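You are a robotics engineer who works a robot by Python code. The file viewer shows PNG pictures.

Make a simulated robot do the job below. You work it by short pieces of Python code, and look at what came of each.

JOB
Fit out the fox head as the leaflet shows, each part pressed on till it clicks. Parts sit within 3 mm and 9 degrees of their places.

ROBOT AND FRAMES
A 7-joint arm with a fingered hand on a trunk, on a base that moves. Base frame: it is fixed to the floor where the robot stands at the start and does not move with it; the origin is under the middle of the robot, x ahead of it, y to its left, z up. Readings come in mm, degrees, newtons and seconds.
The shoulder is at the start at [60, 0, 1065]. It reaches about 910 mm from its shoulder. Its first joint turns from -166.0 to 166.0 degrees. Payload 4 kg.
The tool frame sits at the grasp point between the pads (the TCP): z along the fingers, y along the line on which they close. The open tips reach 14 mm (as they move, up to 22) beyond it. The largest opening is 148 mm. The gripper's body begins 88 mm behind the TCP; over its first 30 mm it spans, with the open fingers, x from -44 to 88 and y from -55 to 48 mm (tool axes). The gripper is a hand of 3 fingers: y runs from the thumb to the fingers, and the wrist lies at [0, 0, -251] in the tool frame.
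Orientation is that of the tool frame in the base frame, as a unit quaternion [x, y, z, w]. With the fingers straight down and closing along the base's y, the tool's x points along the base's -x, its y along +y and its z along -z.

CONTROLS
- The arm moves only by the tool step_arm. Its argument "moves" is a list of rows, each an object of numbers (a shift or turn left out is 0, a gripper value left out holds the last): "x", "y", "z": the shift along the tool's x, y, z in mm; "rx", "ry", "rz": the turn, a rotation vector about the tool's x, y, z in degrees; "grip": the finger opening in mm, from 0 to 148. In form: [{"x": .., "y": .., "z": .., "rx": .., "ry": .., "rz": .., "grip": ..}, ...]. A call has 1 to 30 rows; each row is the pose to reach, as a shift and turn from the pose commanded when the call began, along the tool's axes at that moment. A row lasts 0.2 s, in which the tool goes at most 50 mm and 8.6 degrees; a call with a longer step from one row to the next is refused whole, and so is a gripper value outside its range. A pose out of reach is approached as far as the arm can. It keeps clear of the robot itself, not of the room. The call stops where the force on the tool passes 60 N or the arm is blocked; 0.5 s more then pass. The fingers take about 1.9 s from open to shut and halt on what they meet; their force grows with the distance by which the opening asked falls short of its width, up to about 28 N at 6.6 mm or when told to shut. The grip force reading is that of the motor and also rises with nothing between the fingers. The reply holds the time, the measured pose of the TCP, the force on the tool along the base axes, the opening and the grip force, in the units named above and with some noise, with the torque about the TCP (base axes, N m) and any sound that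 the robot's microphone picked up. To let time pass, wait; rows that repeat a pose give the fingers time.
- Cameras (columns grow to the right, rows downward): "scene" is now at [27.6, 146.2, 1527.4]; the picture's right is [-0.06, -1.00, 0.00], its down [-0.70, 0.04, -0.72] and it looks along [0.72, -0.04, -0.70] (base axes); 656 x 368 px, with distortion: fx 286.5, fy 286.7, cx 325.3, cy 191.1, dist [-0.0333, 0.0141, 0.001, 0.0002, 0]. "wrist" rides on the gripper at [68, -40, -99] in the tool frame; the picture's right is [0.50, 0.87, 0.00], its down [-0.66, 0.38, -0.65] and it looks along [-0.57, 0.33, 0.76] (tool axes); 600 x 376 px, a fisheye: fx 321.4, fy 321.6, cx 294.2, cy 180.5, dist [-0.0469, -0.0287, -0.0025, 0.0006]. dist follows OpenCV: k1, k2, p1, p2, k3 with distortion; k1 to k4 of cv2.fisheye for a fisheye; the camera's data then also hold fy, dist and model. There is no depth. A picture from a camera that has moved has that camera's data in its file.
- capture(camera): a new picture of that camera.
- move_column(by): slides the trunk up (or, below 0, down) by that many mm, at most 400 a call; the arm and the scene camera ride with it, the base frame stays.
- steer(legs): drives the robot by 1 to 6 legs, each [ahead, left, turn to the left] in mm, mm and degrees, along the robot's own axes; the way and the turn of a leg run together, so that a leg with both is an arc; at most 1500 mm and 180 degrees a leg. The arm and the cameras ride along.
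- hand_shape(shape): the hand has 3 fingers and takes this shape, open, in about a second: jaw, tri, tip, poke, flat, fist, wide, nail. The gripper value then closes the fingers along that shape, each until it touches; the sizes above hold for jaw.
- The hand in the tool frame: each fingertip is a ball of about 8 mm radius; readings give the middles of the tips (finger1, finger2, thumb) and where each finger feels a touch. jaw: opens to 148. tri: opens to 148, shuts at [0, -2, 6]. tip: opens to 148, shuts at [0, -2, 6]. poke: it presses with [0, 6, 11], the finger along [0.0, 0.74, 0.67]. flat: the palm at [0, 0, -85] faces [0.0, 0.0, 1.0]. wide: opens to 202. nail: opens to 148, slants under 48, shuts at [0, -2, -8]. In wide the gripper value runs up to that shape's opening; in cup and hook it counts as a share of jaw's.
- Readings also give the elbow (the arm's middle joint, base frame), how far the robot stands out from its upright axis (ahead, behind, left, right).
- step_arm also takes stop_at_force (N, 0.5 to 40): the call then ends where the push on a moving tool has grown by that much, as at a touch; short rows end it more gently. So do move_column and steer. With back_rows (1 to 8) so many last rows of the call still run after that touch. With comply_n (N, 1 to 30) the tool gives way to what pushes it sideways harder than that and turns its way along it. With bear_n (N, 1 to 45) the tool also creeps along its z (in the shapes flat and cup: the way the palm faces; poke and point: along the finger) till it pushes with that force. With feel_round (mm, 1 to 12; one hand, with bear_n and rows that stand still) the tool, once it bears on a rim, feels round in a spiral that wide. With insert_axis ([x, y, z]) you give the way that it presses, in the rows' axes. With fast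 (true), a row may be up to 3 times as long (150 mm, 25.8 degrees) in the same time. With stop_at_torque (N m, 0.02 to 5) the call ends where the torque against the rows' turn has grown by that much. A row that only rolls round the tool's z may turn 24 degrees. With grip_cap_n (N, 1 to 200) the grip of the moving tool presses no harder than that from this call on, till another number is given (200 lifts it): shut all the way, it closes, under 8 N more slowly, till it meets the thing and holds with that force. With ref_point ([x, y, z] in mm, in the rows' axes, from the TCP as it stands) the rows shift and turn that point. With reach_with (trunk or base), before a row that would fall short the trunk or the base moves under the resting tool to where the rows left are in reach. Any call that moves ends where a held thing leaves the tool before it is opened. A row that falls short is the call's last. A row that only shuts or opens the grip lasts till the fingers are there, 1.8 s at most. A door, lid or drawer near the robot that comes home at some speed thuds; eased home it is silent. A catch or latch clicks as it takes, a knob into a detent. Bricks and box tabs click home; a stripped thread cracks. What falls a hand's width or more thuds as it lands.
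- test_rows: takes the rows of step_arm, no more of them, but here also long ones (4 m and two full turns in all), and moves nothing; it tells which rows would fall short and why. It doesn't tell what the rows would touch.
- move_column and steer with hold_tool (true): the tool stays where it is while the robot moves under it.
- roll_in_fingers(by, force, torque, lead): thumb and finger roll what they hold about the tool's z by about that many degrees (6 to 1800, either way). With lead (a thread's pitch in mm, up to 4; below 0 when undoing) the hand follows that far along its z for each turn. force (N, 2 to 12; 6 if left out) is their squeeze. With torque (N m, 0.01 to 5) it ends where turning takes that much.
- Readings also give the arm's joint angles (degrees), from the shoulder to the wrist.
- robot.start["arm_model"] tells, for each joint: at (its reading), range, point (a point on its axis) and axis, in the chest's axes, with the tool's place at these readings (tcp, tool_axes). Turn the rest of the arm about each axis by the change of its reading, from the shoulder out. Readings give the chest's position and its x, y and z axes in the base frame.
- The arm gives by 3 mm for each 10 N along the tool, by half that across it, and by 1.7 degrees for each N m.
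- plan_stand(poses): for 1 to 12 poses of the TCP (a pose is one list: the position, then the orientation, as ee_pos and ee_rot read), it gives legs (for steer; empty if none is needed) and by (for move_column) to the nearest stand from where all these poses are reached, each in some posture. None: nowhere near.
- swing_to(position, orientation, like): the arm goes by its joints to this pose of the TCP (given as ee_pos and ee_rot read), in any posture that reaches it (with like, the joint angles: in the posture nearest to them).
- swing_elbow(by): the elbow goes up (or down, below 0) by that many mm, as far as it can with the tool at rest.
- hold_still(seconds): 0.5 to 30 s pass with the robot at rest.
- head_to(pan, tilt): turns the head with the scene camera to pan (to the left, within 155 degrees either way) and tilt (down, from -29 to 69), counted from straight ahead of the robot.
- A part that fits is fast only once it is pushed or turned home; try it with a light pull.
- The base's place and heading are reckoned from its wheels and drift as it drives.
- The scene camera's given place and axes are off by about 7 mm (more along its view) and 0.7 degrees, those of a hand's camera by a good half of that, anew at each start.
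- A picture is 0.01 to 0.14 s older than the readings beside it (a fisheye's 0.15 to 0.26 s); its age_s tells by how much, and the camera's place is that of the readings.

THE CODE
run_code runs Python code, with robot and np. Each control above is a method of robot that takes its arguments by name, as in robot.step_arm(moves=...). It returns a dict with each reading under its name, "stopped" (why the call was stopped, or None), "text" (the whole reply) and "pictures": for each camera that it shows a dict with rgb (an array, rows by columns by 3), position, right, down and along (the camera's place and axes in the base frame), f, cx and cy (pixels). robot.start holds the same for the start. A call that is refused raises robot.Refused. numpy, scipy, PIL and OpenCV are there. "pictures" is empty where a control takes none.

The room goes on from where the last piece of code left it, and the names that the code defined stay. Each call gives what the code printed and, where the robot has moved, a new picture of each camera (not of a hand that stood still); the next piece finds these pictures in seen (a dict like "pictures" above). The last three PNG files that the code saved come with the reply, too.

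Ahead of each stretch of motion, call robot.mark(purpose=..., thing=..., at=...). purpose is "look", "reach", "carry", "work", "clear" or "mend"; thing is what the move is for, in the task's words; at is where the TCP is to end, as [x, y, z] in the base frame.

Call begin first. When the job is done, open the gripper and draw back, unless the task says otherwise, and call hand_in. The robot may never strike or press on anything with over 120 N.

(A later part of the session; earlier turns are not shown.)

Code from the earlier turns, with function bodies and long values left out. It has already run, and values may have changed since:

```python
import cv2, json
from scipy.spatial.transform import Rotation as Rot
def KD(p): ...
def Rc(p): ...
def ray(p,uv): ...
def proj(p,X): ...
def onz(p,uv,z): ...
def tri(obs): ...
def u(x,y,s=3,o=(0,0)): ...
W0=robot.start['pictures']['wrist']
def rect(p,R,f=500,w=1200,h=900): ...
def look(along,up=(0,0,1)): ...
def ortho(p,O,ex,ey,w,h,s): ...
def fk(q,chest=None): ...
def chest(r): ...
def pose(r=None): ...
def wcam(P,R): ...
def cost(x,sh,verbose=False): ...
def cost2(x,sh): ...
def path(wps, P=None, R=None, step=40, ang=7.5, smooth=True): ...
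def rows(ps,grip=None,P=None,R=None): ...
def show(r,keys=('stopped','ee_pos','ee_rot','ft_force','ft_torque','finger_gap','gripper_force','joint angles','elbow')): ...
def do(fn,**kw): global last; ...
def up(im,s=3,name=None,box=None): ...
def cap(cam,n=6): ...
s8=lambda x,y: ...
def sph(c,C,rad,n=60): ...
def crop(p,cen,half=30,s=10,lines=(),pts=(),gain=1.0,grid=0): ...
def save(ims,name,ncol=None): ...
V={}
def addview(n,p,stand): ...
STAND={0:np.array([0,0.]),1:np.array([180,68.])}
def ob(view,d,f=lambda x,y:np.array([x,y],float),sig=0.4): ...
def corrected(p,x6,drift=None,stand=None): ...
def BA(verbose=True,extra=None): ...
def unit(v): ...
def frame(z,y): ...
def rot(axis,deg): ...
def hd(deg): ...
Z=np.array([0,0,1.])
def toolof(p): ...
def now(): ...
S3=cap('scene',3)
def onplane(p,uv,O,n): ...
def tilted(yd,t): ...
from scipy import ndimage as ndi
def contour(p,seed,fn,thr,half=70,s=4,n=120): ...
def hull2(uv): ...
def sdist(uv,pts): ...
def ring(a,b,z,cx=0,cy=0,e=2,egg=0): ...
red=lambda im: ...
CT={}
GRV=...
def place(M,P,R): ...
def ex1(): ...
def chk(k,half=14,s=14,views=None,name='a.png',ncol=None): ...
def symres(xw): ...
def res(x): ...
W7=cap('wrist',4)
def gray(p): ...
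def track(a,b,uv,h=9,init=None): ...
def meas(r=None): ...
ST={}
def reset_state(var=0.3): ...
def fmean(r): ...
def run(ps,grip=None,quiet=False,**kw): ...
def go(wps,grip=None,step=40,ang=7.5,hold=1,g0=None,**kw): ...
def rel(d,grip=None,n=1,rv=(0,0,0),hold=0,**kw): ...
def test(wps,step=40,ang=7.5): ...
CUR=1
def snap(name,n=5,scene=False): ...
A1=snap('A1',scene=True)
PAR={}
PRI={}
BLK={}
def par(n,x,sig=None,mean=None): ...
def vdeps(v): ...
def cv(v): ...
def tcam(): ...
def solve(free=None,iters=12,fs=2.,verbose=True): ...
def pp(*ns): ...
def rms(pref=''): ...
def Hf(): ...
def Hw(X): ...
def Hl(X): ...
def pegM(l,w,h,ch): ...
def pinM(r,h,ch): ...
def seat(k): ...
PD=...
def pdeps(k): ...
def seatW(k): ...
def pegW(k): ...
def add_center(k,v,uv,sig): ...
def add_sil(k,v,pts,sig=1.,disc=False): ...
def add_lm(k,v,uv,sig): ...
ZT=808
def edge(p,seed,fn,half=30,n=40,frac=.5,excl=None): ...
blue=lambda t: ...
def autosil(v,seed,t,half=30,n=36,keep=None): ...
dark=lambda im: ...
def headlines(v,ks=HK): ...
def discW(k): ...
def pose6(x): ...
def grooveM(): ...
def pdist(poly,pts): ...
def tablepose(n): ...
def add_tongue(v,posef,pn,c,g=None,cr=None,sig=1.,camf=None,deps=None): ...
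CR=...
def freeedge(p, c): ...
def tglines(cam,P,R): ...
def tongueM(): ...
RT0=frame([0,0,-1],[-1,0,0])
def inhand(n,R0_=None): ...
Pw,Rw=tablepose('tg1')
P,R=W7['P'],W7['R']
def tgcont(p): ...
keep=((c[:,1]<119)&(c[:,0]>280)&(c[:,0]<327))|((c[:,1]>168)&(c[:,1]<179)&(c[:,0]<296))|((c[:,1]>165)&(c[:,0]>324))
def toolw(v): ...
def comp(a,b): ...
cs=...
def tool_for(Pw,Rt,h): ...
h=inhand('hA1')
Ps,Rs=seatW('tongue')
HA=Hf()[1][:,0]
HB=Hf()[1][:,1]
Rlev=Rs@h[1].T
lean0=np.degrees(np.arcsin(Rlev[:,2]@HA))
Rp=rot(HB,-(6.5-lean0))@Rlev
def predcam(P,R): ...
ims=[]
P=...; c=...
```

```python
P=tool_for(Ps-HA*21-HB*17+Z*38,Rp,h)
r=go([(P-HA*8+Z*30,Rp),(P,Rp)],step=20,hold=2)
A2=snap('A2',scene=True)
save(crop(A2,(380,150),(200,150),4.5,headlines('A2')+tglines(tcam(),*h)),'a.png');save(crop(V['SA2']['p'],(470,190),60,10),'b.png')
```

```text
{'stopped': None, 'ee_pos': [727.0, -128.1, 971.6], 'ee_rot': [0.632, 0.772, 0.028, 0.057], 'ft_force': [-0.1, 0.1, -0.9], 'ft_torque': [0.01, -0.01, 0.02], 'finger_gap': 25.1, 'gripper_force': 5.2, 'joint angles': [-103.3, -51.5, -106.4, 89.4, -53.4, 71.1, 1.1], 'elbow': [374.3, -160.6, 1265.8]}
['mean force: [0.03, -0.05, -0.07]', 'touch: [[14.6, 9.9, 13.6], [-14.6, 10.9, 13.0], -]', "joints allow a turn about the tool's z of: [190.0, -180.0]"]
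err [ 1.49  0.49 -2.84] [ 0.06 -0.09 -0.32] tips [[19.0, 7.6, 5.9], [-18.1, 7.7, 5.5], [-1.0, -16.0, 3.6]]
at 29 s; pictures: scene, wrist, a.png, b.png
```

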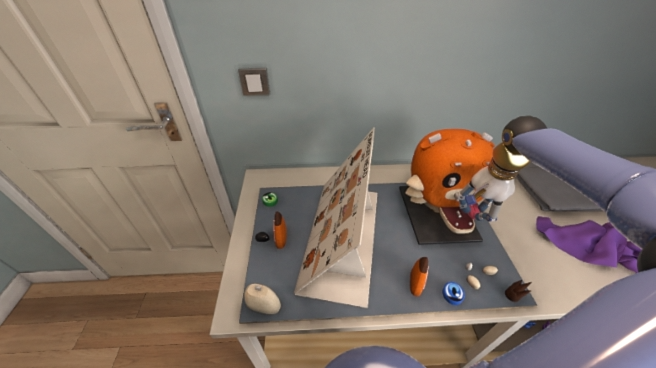

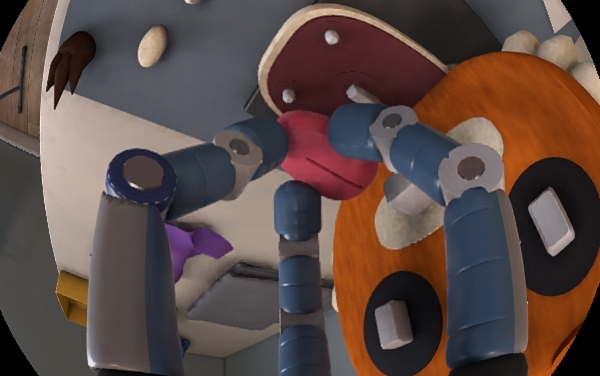

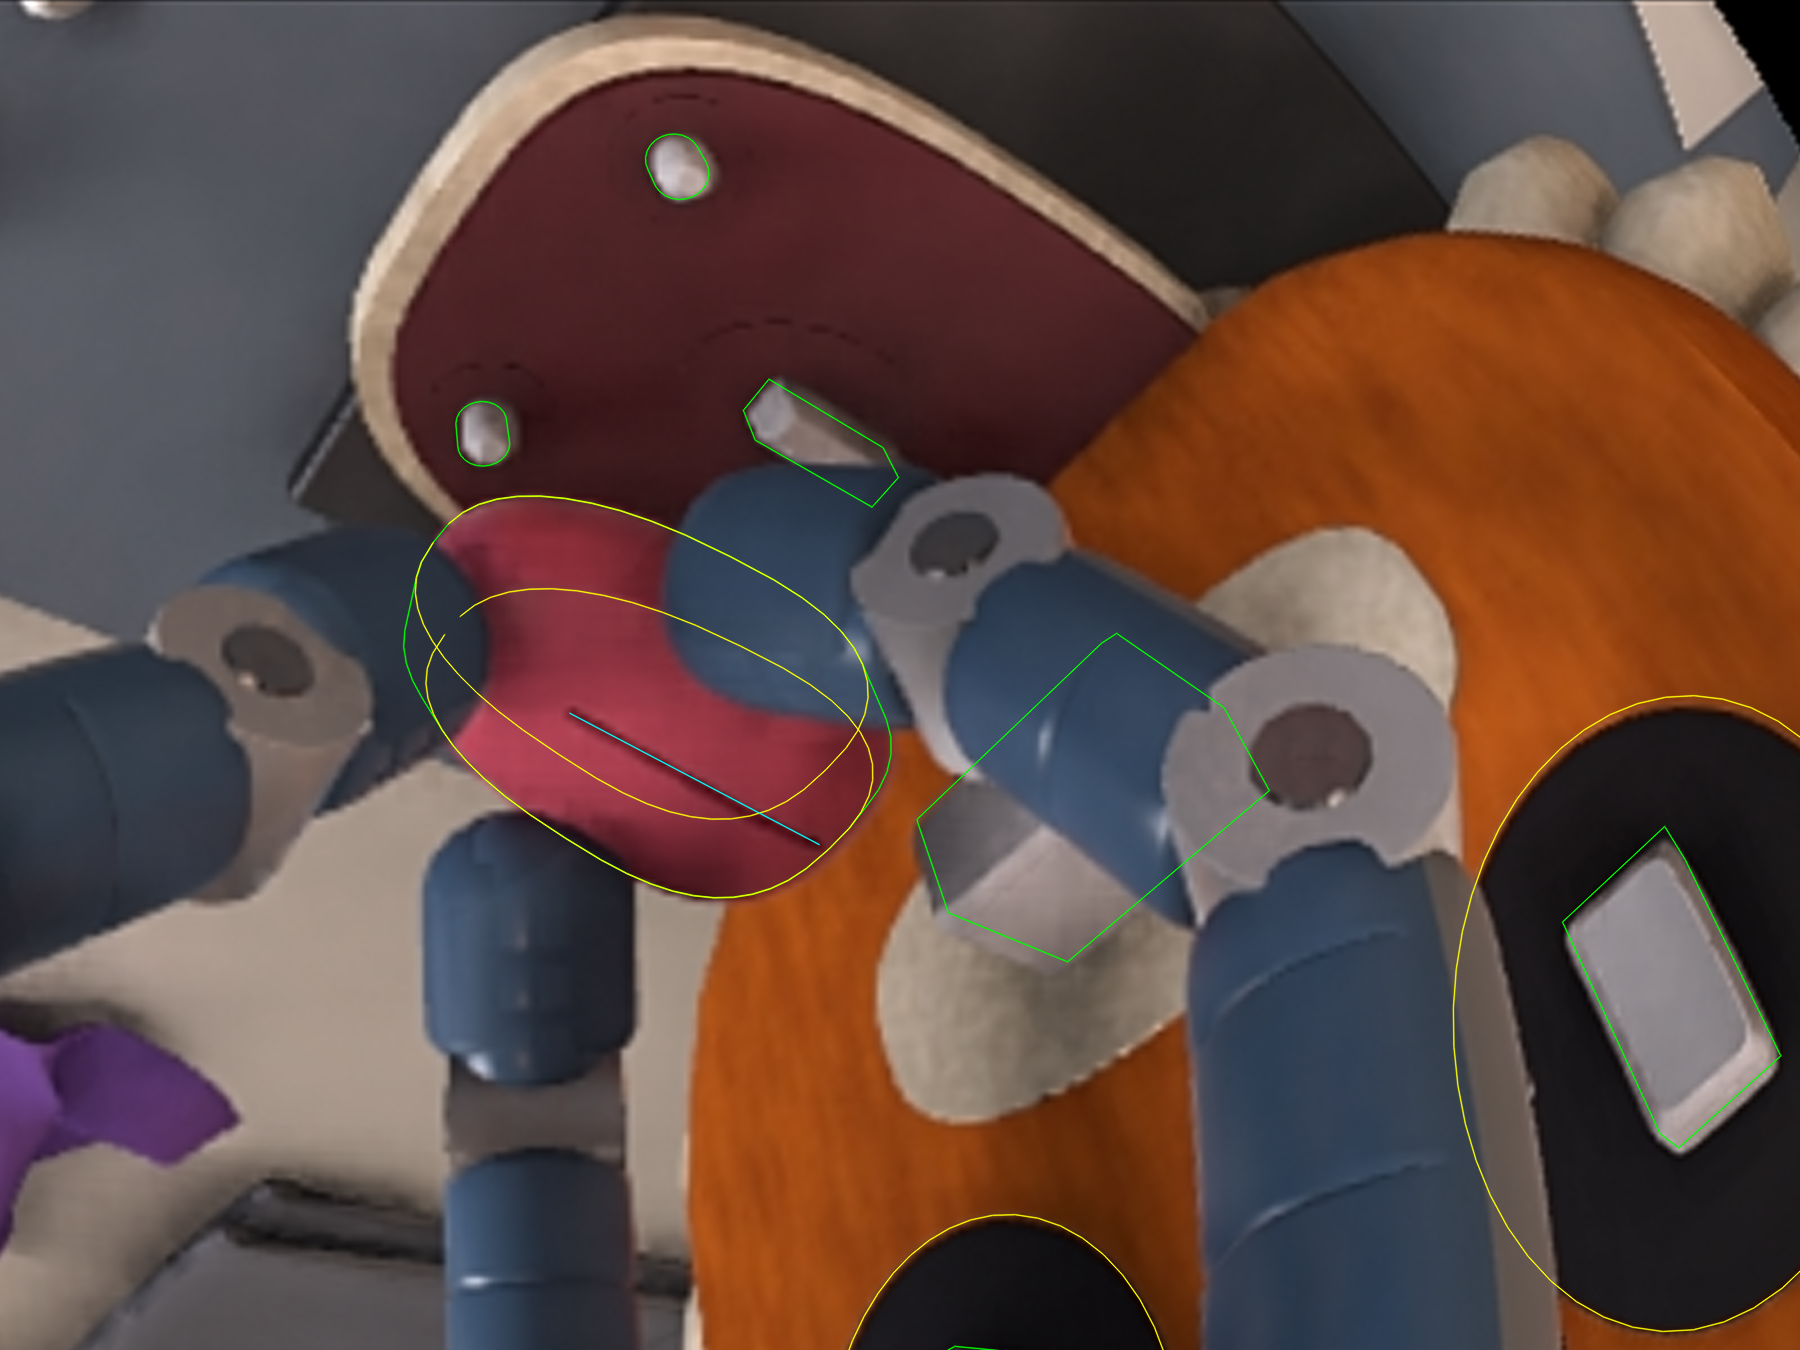

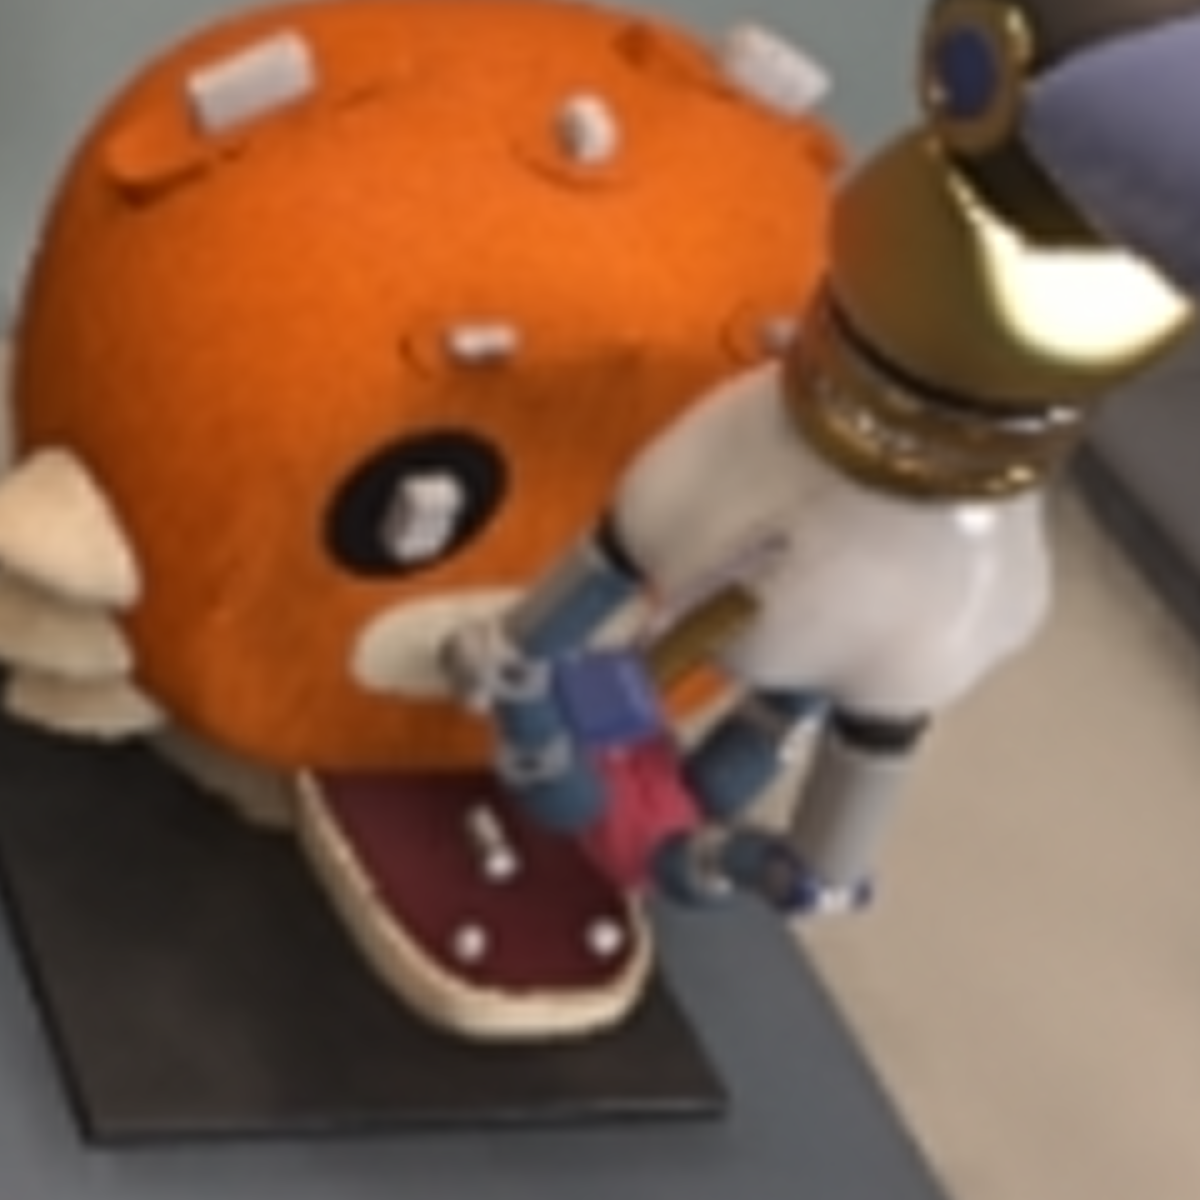

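```python
def resample(poly,step):
    d=np.linalg.norm(np.diff(poly,axis=0),axis=1);s=np.r_[0,np.cumsum(d)];t=np.arange(step/2,s[-1],step)
    P=np.c_[np.interp(t,s,poly[:,0]),np.interp(t,s,poly[:,1])];i=np.clip(np.searchsorted(s,t)-1,0,len(d)-1)
    T=(poly[i+1]-poly[i])/np.maximum(d[i],1e-9)[:,None];return P,np.c_[T[:,1],-T[:,0]]
def edges(p,poly,feat,step=3,rng=4,keep=None,mask=None,ming=2.5):
    # feat(image) is higher inside than outside
    F=feat(p['rgbf']).astype(np.float32);P,N=resample(poly,step);ts=np.arange(-rng-1,rng+1.01,.25);out=[]
    if ((P-P.mean(0))*N).sum()<0: N=-N
    for q,n in zip(P,N):
        if not(3<q[0]<p['rgb'].shape[1]-4 and 3<q[1]<p['rgb'].shape[0]-4): continue
        if keep is not None and not keep(*q): continue
        if mask is not None and mask[int(q[1]),int(q[0])]: continue
        t=np.array([-n[1],n[0]]);pr=0
        for o in(-.8,0,.8):
            X=q+ts[:,None]*n+o*t;pr=pr+ndi.map_coordinates(F,[X[:,1],X[:,0]],order=1,mode='nearest')/3
        g=-ndi.gaussian_filter1d(pr,2.5,order=1)*4;i=4+np.argmax(g[4:-4])
        if g[i]<ming or i in(4,len(g)-5): continue
        den=g[i-1]-2*g[i]+g[i+1];d=0.5*(g[i-1]-g[i+1])/den if den<0 else 0
        out.append(q+(ts[i]+d*.25)*n)
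    return np.array(out).reshape(-1,2)
def polymask(polys,s=1,dil=4):
    m=np.zeros((376,600),np.uint8)
    for q in polys: cv2.fillPoly(m,[(np.array(q)/s).astype(np.int32)],1)
    return ndi.binary_dilation(m,iterations=dil)
M25=polymask([[(255,1128),(310,560),(330,480),(400,440),(490,460),(640,425),(650,395),(760,345),(840,360),(900,330),(985,345),(1030,305),(1220,308),(1290,370),(1380,425),(1480,440),(1520,500),(1540,590),(1590,800),(1590,1128),(1335,1128),(1330,615),(1190,520),(1135,490),(1125,550),(1030,605),(965,595),(1000,1128),(830,1128),(820,570),(870,540),(830,500),(750,550),(690,605),(500,660),(555,1128)]],3)
EP={}
def auto(v,ks,mask=None,discs=(),rng=4,keep=None,sig=1.2,step=3.5):
    p=V[v]['p'];c=cv(v)
    for k in ks:
        e=edges(p,hull2(proj(c,pegW(k)))[0],lambda im:im[...,2],step if k[:2]!='th' else 2.5,rng,keep,mask)
        if len(e)>=3: add_sil(k,v,e,sig);EP[v,k]=e
    for k in discs:
        e=edges(p,hull2(proj(c,discW(k)))[0],lambda im:-im[...,0],8,rng+1,keep,mask,5)
        if len(e)>=3: add_sil(k,v,e,sig,True);EP[v,'d'+k]=e
def eps(v): return np.vstack([e for (a,k),e in EP.items() if a==v])
auto('A1',['tongue','thL','thR','eyeL','eyeR','brL','brR'],M25,['eyeL','eyeR'],3)
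auto('A2',['tongue','thL','thR','eyeL','eyeR'],M25,['eyeL','eyeR'])
add_sil('muz','A2',[(383.5,182.5),(384.3,192),(387,202),(398,209.5),(410,215.5),(416,215.5),(428,207),(390,176)],1.5)
c=tgcont(A2);keep=((c[:,1]>168)&(c[:,1]<179)&(c[:,0]<296))|((c[:,1]>165)&(c[:,0]>324));print(np.abs(A2['rgbf'][150:195,300:370]-A1['rgbf'][150:195,300:370]).mean())
print(track(A1,A2,(305.8,157.6),5),track(A1,A2,(361,187),4))
solve();pp('w','H','jaw','tonS','thS','eye','eyeS','muz','muzS','vA1','vA2','hA1');rms('sil');rms('disc')
save(crop(A2,(420,188),(180,188),4,headlines('A2'),eps('A2')),'a.png')
```

```text
15.192507
(array([305.84, 157.58]), np.float32(0.112515144)) (array([360.82, 186.98]), np.float32(0.41386503))
cost 372.1 iters 3 N 242
w [-3.47 -1.85  8.51 -0.24  0.07  0.37] +- [0.33 0.61 0.68 0.08 0.08 0.08]
H [ 788.4  -102.83 1018.4     9.32] +- [0.6  0.48 0.75 0.16]
jaw [ -33.19 -103.58  -67.2    18.99] +- [0.6  0.64 0.37 0.15]
tonS [17.89  3.94  7.86  1.4 ] +- [1.1  0.41 1.4  0.68]
thS [2.74 4.97 1.26] +- [0.15 0.97 0.59]
eye [42.37 24.  ] +- [0.12 5.  ]
eyeS [20.69 12.91  9.67  1.46] +- [0.21 0.16 0.62 0.66]
muz [-52.59] +- [0.73]
muzS [32.21 13.25 21.54  1.76] +- [1.34 1.22 1.45 0.98]
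vA1 [0.09 0.06 0.12 0.09 0.03 0.11] +- [0.35 0.34 0.34 0.07 0.07 0.07]
vA2 [-0.12 -0.24  0.08  0.    0.01 -0.07] +- [0.36 0.35 0.35 0.07 0.08 0.07]
hA1 [-0.69 10.24 22.69 -3.77  2.78  2.26] +- [0.57 0.61 0.62 1.04 0.96 0.96]
{'sil_tongue_A1': 0.6, 'sil_thL_A1': 0.5, 'sil_thR_A1': 0.9, 'sil_eyeR_A1': 0.3, 'sil_eyeL_A1': 0.3, 'sil_brR_A1': 0.3, 'sil_brL_A1': 0.2, 'sil_tongue_A2': 1.5, 'sil_thL_A2': 0.6, 'sil_thR_A2': 0.6, 'sil_eyeL_A2': 0.5, 'sil_eyeR_A2': 0.3, 'sil_muz_A2': 0.5}
{'disc_eyeR_A1': 1.0, 'disc_eyeL_A1': 1.1, 'disc_eyeL_A2': 1.7, 'disc_eyeR_A2': 1.3}
at 29 s; pictures: a.png
```

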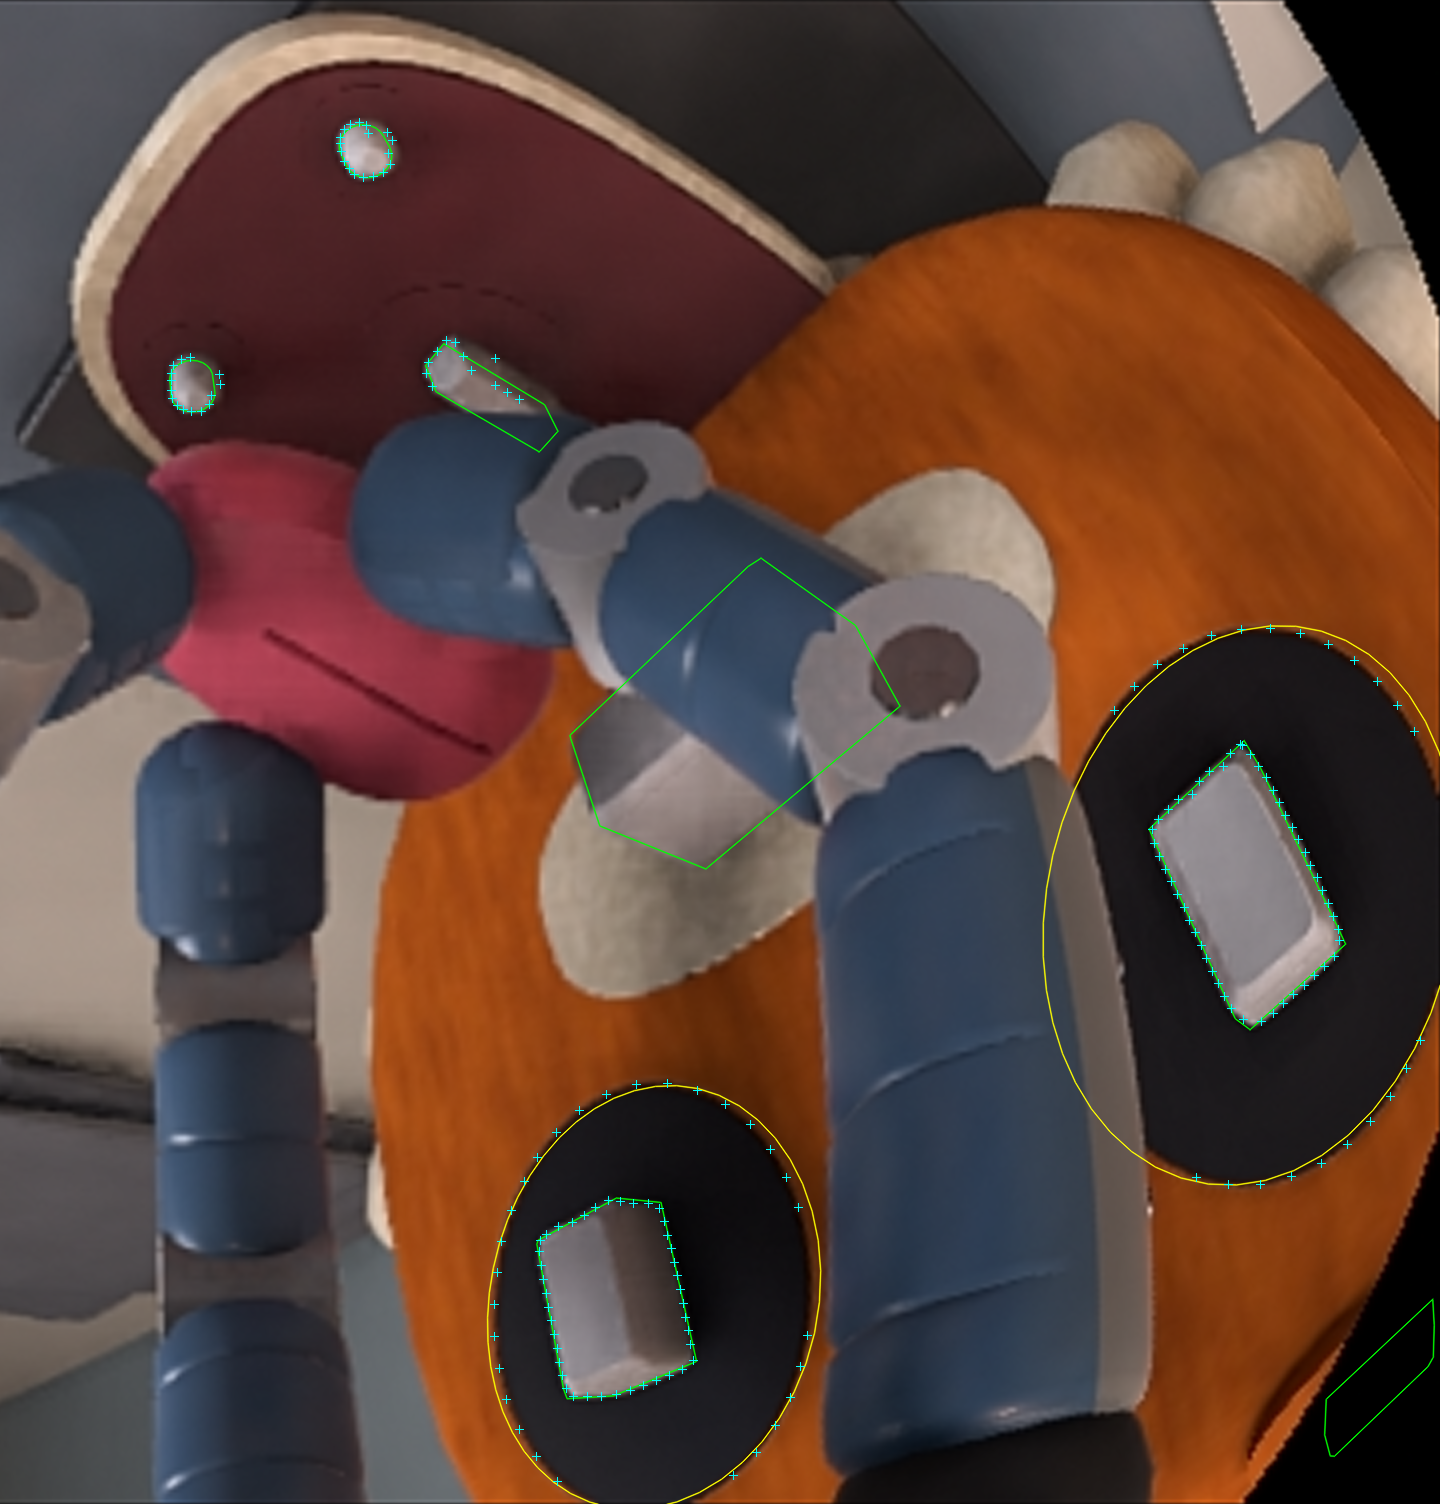

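```python
PD['eye']=('eye','eyeS','disc')
def auto(v,ks,mask=None,discs=(),rng=4,keep=None,sig=1.2,step=3.5):
    p=V[v]['p'];c=cv(v)
    for k in ks:
        feat=(lambda im:100*(im[...,2]+im[...,1])/(im.sum(-1)+25)) if not k.startswith('eye') else (lambda im:40*np.log(im[...,2]+5))
        e=edges(p,hull2(proj(c,pegW(k)))[0],feat,step if k[:2]!='th' else 2.5,rng,keep,mask,1.5)
        if len(e)>=3: add_sil(k,v,e,sig);EP[v,k]=e
    for k in discs:
        e=edges(p,hull2(proj(c,discW(k)))[0],lambda im:-im[...,0],8,rng+1,keep,mask,5)
        if len(e)>=3: add_sil(k,v,e,sig,True);EP[v,'d'+k]=e
for it in range(2):
    auto('A1',['tongue','thL','thR','eyeL','eyeR','brL','brR'],M25,['eyeL','eyeR'],3)
    auto('A2',['tongue','thL','thR','eyeL','eyeR'],M25,['eyeL','eyeR'],3)
    solve()
pp('w','H','jaw','tonS','thS','eye','eyeS','disc','muz','muzS','vA1','vA2','hA1');rms('sil');rms('disc')
save([crop(A2,(335,70),(60,45),8,headlines('A2'),eps('A2'),1.5),crop(A1,(340,65),(60,45),8,headlines('A1'),eps('A1'),1.5)],'a.png')
```

```text
cost 196.7 iters 3 N 242
cost 201.2 iters 3 N 242
w [-3.46 -2.    8.55 -0.29  0.06  0.39] +- [0.33 0.61 0.68 0.08 0.08 0.08]
H [ 787.82 -102.74 1018.69    9.36] +- [0.71 0.49 0.77 0.16]
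jaw [ -31.86 -104.5   -66.35   18.97] +- [0.58 0.67 0.44 0.15]
tonS [18.82  7.03  7.21  1.44] +- [1.03 0.43 1.45 0.68]
thS [3.27 5.37 1.24] +- [0.14 0.95 0.59]
eye [42.22 24.  ] +- [0.17 5.  ]
eyeS [20.87 13.08  9.67  1.41] +- [0.21 0.16 0.61 0.66]
disc [24.2  27.22 -0.66] +- [0.16 0.16 1.95]
muz [-52.63] +- [0.73]
muzS [33.33 13.11 21.11  1.78] +- [1.34 1.21 1.45 0.98]
vA1 [0.1  0.04 0.2  0.07 0.02 0.09] +- [0.35 0.35 0.35 0.07 0.07 0.07]
vA2 [-0.14 -0.15 -0.01 -0.01  0.02 -0.05] +- [0.36 0.35 0.36 0.07 0.08 0.07]
hA1 [-0.66 10.19 22.71 -3.79  2.77  2.28] +- [0.57 0.61 0.62 1.04 0.96 0.97]
{'sil_tongue_A1': 0.2, 'sil_thL_A1': 0.2, 'sil_thR_A1': 0.2, 'sil_eyeR_A1': 0.3, 'sil_eyeL_A1': 0.3, 'sil_brR_A1': 0.4, 'sil_brL_A1': 0.2, 'sil_tongue_A2': 0.3, 'sil_thL_A2': 0.2, 'sil_thR_A2': 0.2, 'sil_eyeL_A2': 0.4, 'sil_eyeR_A2': 0.4, 'sil_muz_A2': 0.3}
{'disc_eyeR_A1': 0.2, 'disc_eyeL_A1': 0.2, 'disc_eyeL_A2': 0.4, 'disc_eyeR_A2': 0.2}
at 29 s; pictures: a.png
```

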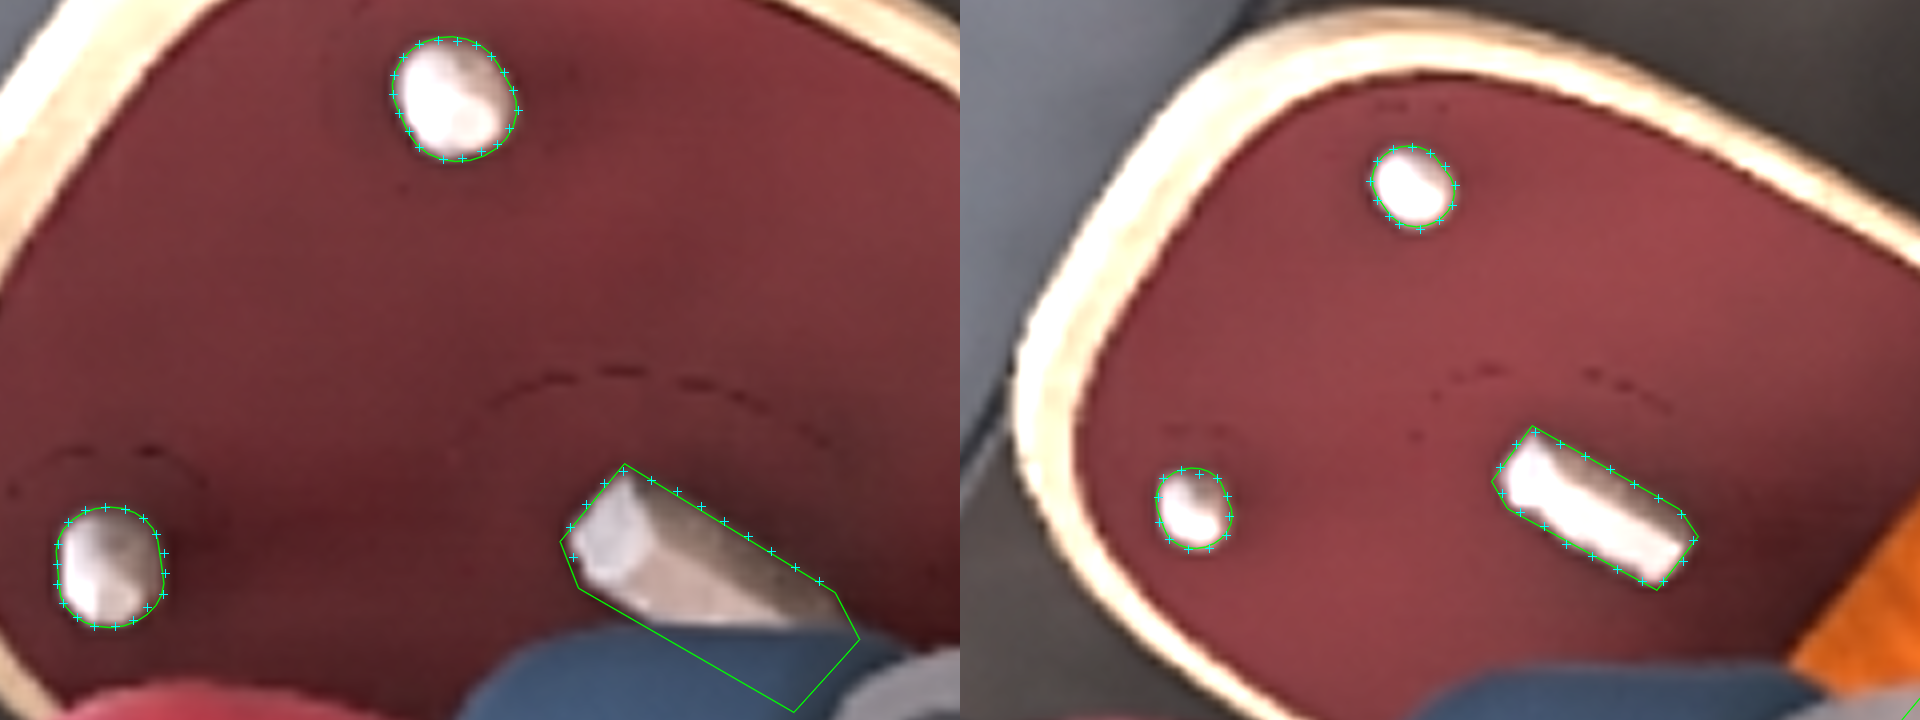

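```python
def sync(v):
    # take the fitted pose of view v as the present one (in the robot's own frame)
    P,R=toolw(v);d=PAR['d%d'%CUR];Zr=rot(Z,d[2]);o=np.r_[STAND[CUR],0]
    ST['P']=Zr.T@(P-o-[d[0],d[1],0])+o;ST['R']=Zr.T@R;ST['v']=.1
def W2R(P,R):
    d=PAR['d%d'%CUR];Zr=rot(Z,d[2]);o=np.r_[STAND[CUR],0];return Zr.T@(P-o-[d[0],d[1],0])+o,Zr.T@R
def R2W(P,R):
    d=PAR['d%d'%CUR];Zr=rot(Z,d[2]);o=np.r_[STAND[CUR],0];return Zr@(P-o)+o+[d[0],d[1],0],Zr@R
def where(k,h,PR=None):
    P,R=R2W(*(PR or ST['act']));Pp,Rp_=comp((P,R),h);Ps,Rs=seatW(k)
    print('part in seat frame',Rs.T@(Pp-Ps),'rot',np.degrees(Rot.from_matrix(Rs.T@Rp_).as_rotvec()))
sync('A2');h=inhand('hA1');Ps,Rs=seatW('tongue');HA=Hf()[1][:,0];HB=Hf()[1][:,1]
Rp=rot(HA,1.0)@Rp;print(Rp[:,2]@HA,Rp[:,2]@HB)
T=lambda da,db,dz:(tool_for(Ps+HA*da+HB*db+Z*dz,Rp,h),Rp)
r=go([T(-19,-4,19),T(-8,0,14),T(0.7,0,12.5)],step=7,hold=2,stop_at_force=3)
where('tongue',h)
A3=snap('A3',scene=True)
save(crop(A3,(380,188),(200,188),4,headlines('A3')+tglines(tcam(),*h)),'a.png');save(crop(V['SA3']['p'],(470,195),50,10),'b.png')
```

```text
0.11308456400982914 -0.0319144442294529
{'stopped': None, 'ee_pos': [744.5, -110.8, 950.0], 'ee_rot': [0.63, 0.774, 0.034, 0.051], 'ft_force': [-0.2, 0.9, 0.2], 'ft_torque': [0.02, 0.02, 0.0], 'finger_gap': 25.1, 'gripper_force': 5.0, 'joint angles': [-107.7, -54.1, -108.5, 88.0, -54.8, 69.7, 3.0], 'elbow': [398.2, -159.2, 1253.8]}
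['mean force: [0.19, -0.12, -0.22]', 'touch: [[15.3, 9.9, 13.3], [-14.3, 10.1, 12.4], -]', "joints allow a turn about the tool's z of: [190.0, -180.0]"]
err [-0.2  -2.25  1.55] [-0.06 -0.2   0.18] tips [[19.0, 7.6, 5.9], [-18.1, 7.7, 5.5], [-1.0, -16.0, 3.6]]
part in seat frame [-0.46  1.05 13.27] rot [-0.98 10.32  0.14]
at 31 s; pictures: scene, wrist, a.png, b.png
```

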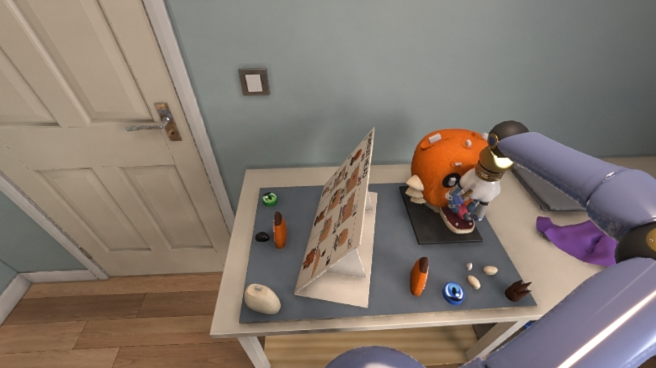

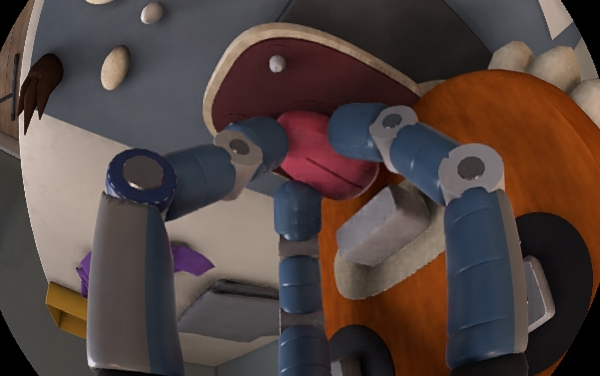

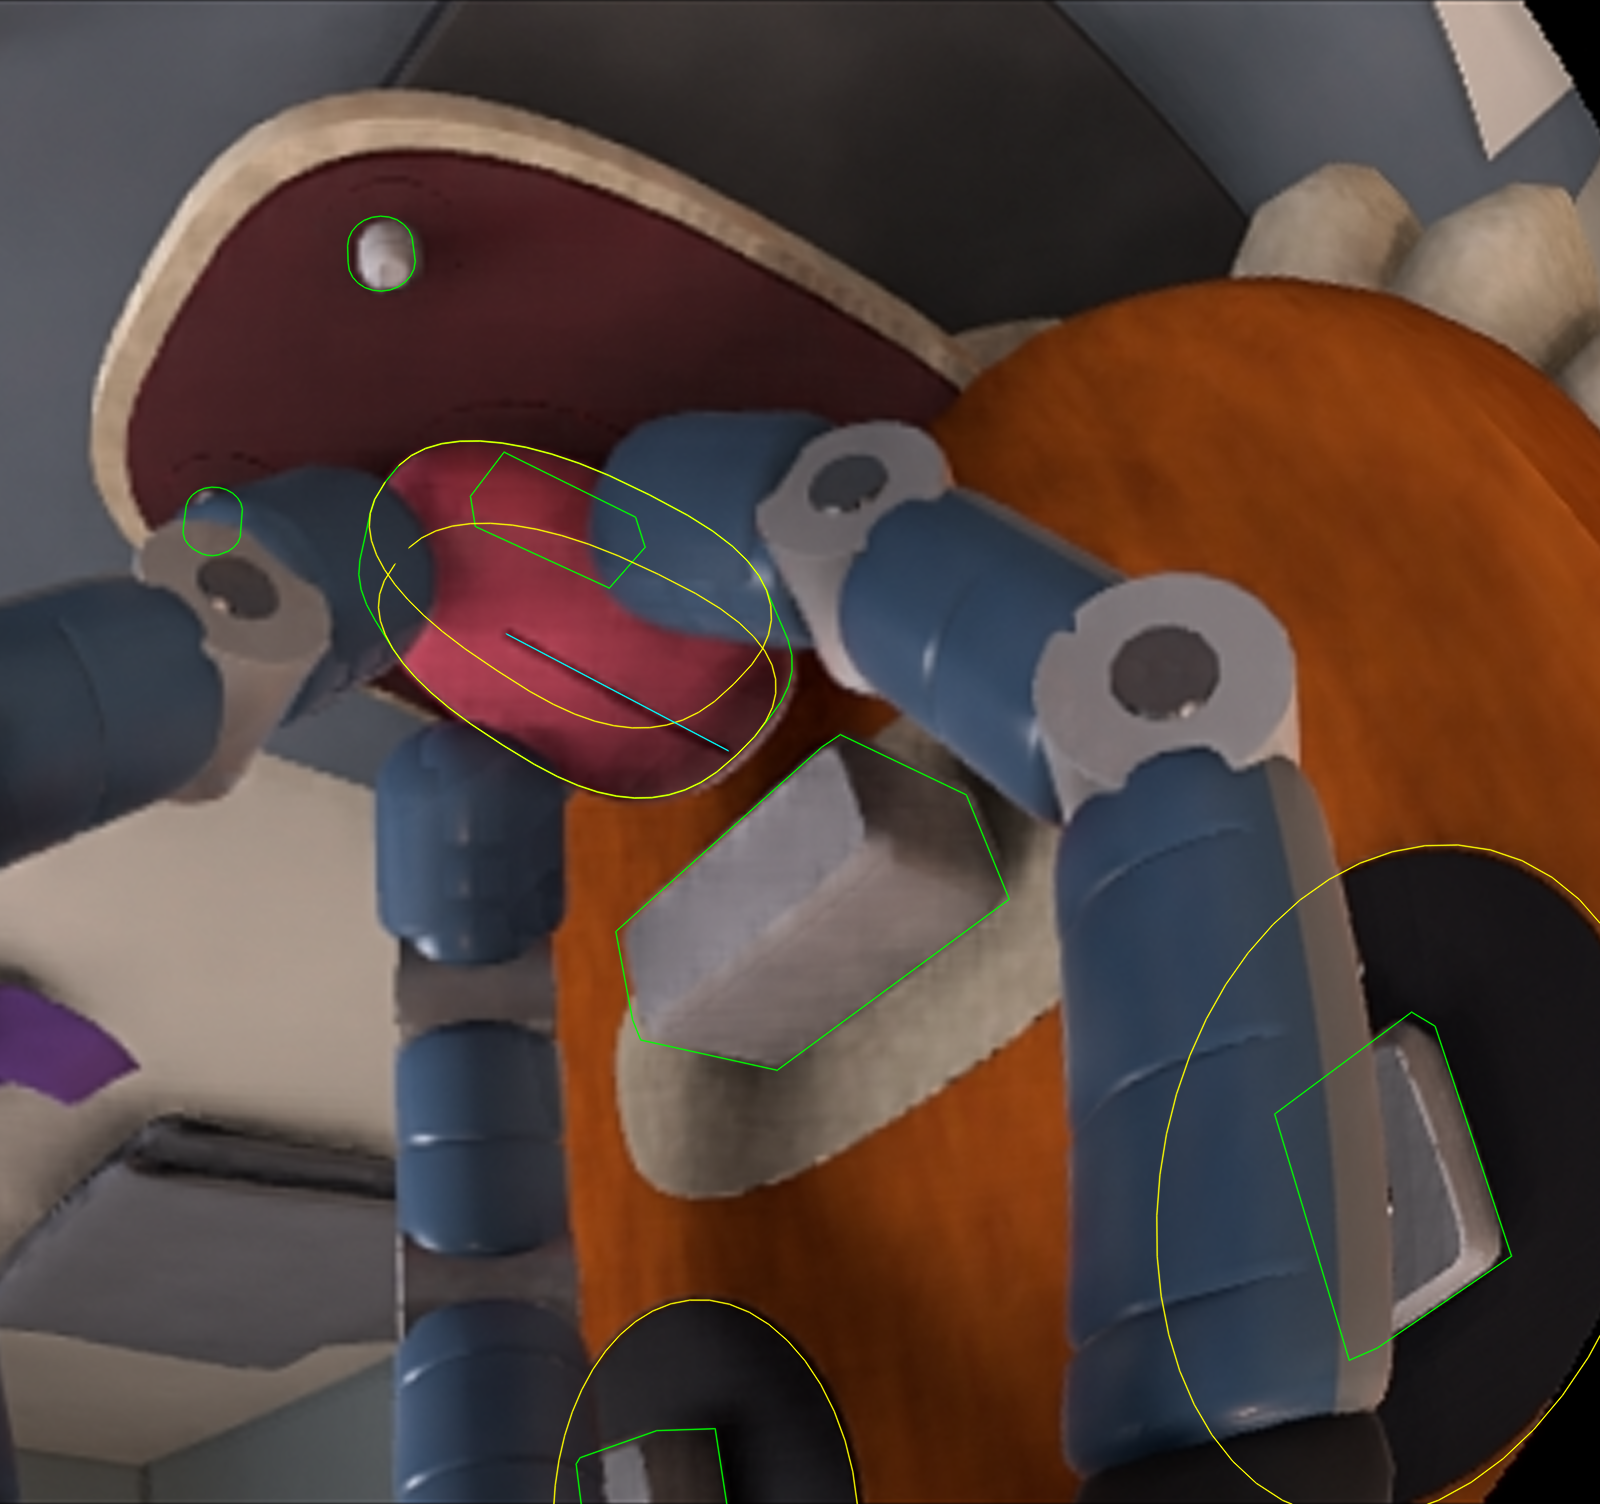

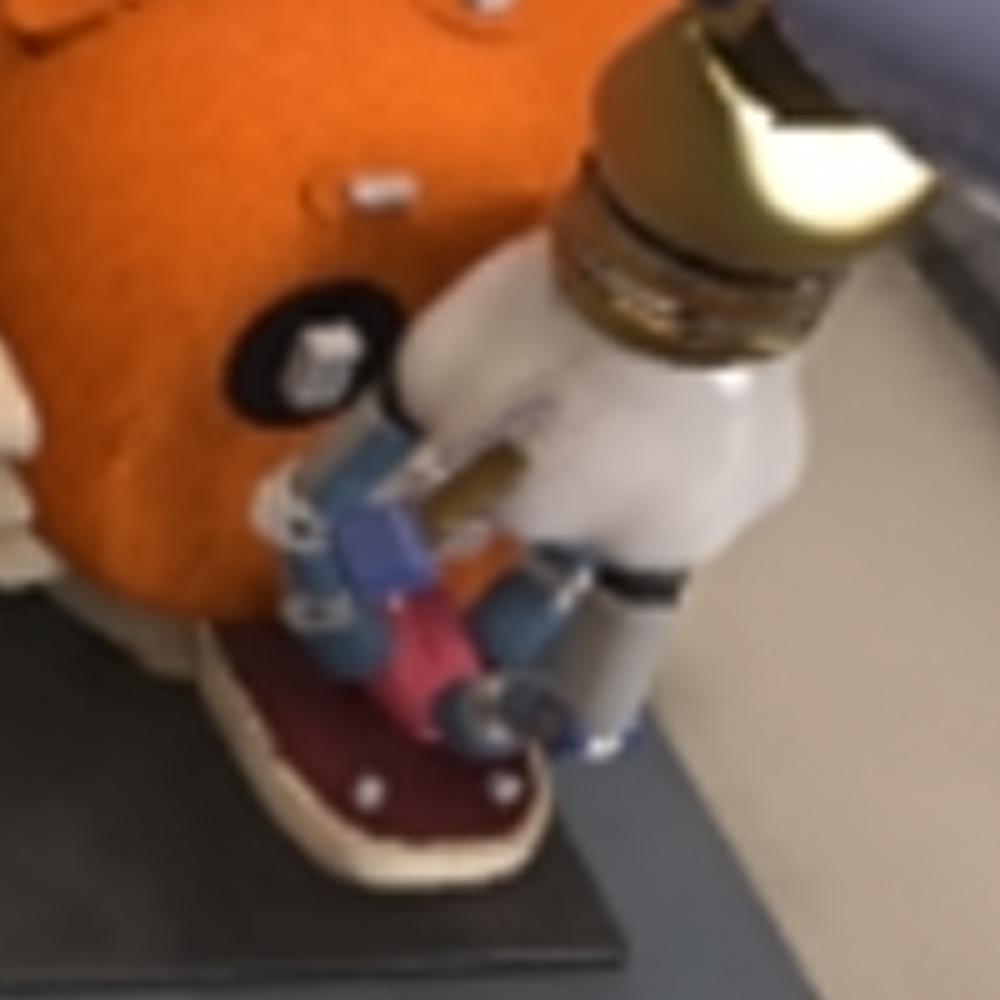

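```python
def loosen(v,s=.8,a=.12): vdeps(v);PRI['v'+v]=(np.zeros(6),np.array([s,s,s,a,a,a]))
for v in('A1','A2','A3'): loosen(v)
def automuz(v,mask=None,rng=3,keep=None):
    e=edges(V[v]['p'],hull2(proj(cv(v),pegW('muz')))[0],lambda im:300*(im[...,2])/(im.sum(-1)+25),5,rng,keep,mask,1.2)
    if len(e)>=3: add_sil('muz',v,e,1.5);EP[v,'muz']=e
for it in range(2):
    auto('A3',['thL','eyeL','eyeR'],M25,['eyeL','eyeR'],3);automuz('A3',M25);automuz('A2',M25)
    solve()
pp('w','H','jaw','muz','muzS','vA1','vA2','vA3','hA1');rms('sil');print(track(A1,A3,(305.8,157.6),5))
h=inhand('hA1');where('tongue',h,toolw('A3'))
save(crop(A3,(400,188),(200,188),4,headlines('A3'),eps('A3')),'a.png')
```

```text
cost 235.7 iters 3 N 248
cost 238.5 iters 4 N 248
w [-3.52 -2.18  8.46 -0.32  0.07  0.38] +- [0.33 0.62 0.68 0.08 0.08 0.08]
H [ 788.05 -102.74 1018.5     9.25] +- [0.75 0.57 0.78 0.16]
jaw [ -31.87 -104.31  -66.42   18.97] +- [0.56 0.61 0.39 0.14]
muz [-53.28] +- [0.28]
muzS [33.98 13.58 21.14  2.13] +- [0.36 0.36 0.78 0.88]
vA1 [0.25 0.22 0.55 0.14 0.02 0.16] +- [0.53 0.51 0.48 0.09 0.1  0.09]
vA2 [ 0.01 -0.03  0.31  0.02  0.02 -0.02] +- [0.5  0.47 0.47 0.09 0.11 0.09]
vA3 [-0.49 -0.23 -0.48 -0.1   0.03 -0.07] +- [0.5  0.47 0.48 0.1  0.11 0.09]
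hA1 [-0.55 10.06 22.71 -3.81  2.77  2.26] +- [0.58 0.61 0.62 1.04 0.96 0.97]
{'sil_tongue_A1': 0.2, 'sil_thL_A1': 0.2, 'sil_thR_A1': 0.3, 'sil_eyeR_A1': 0.3, 'sil_eyeL_A1': 0.3, 'sil_brR_A1': 0.3, 'sil_brL_A1': 0.2, 'sil_tongue_A2': 0.3, 'sil_thL_A2': 0.2, 'sil_thR_A2': 0.2, 'sil_eyeL_A2': 0.4, 'sil_eyeR_A2': 0.4, 'sil_muz_A2': 0.5, 'sil_thL_A3': 0.3, 'sil_eyeL_A3': 0.8, 'sil_eyeR_A3': 0.5, 'sil_muz_A3': 0.4}
(array([305.81, 157.6 ]), np.float32(0.1659221))
part in seat frame [ 0.45  0.94 13.54] rot [-0.89 10.37  0.34]
at 31 s; pictures: a.png
```

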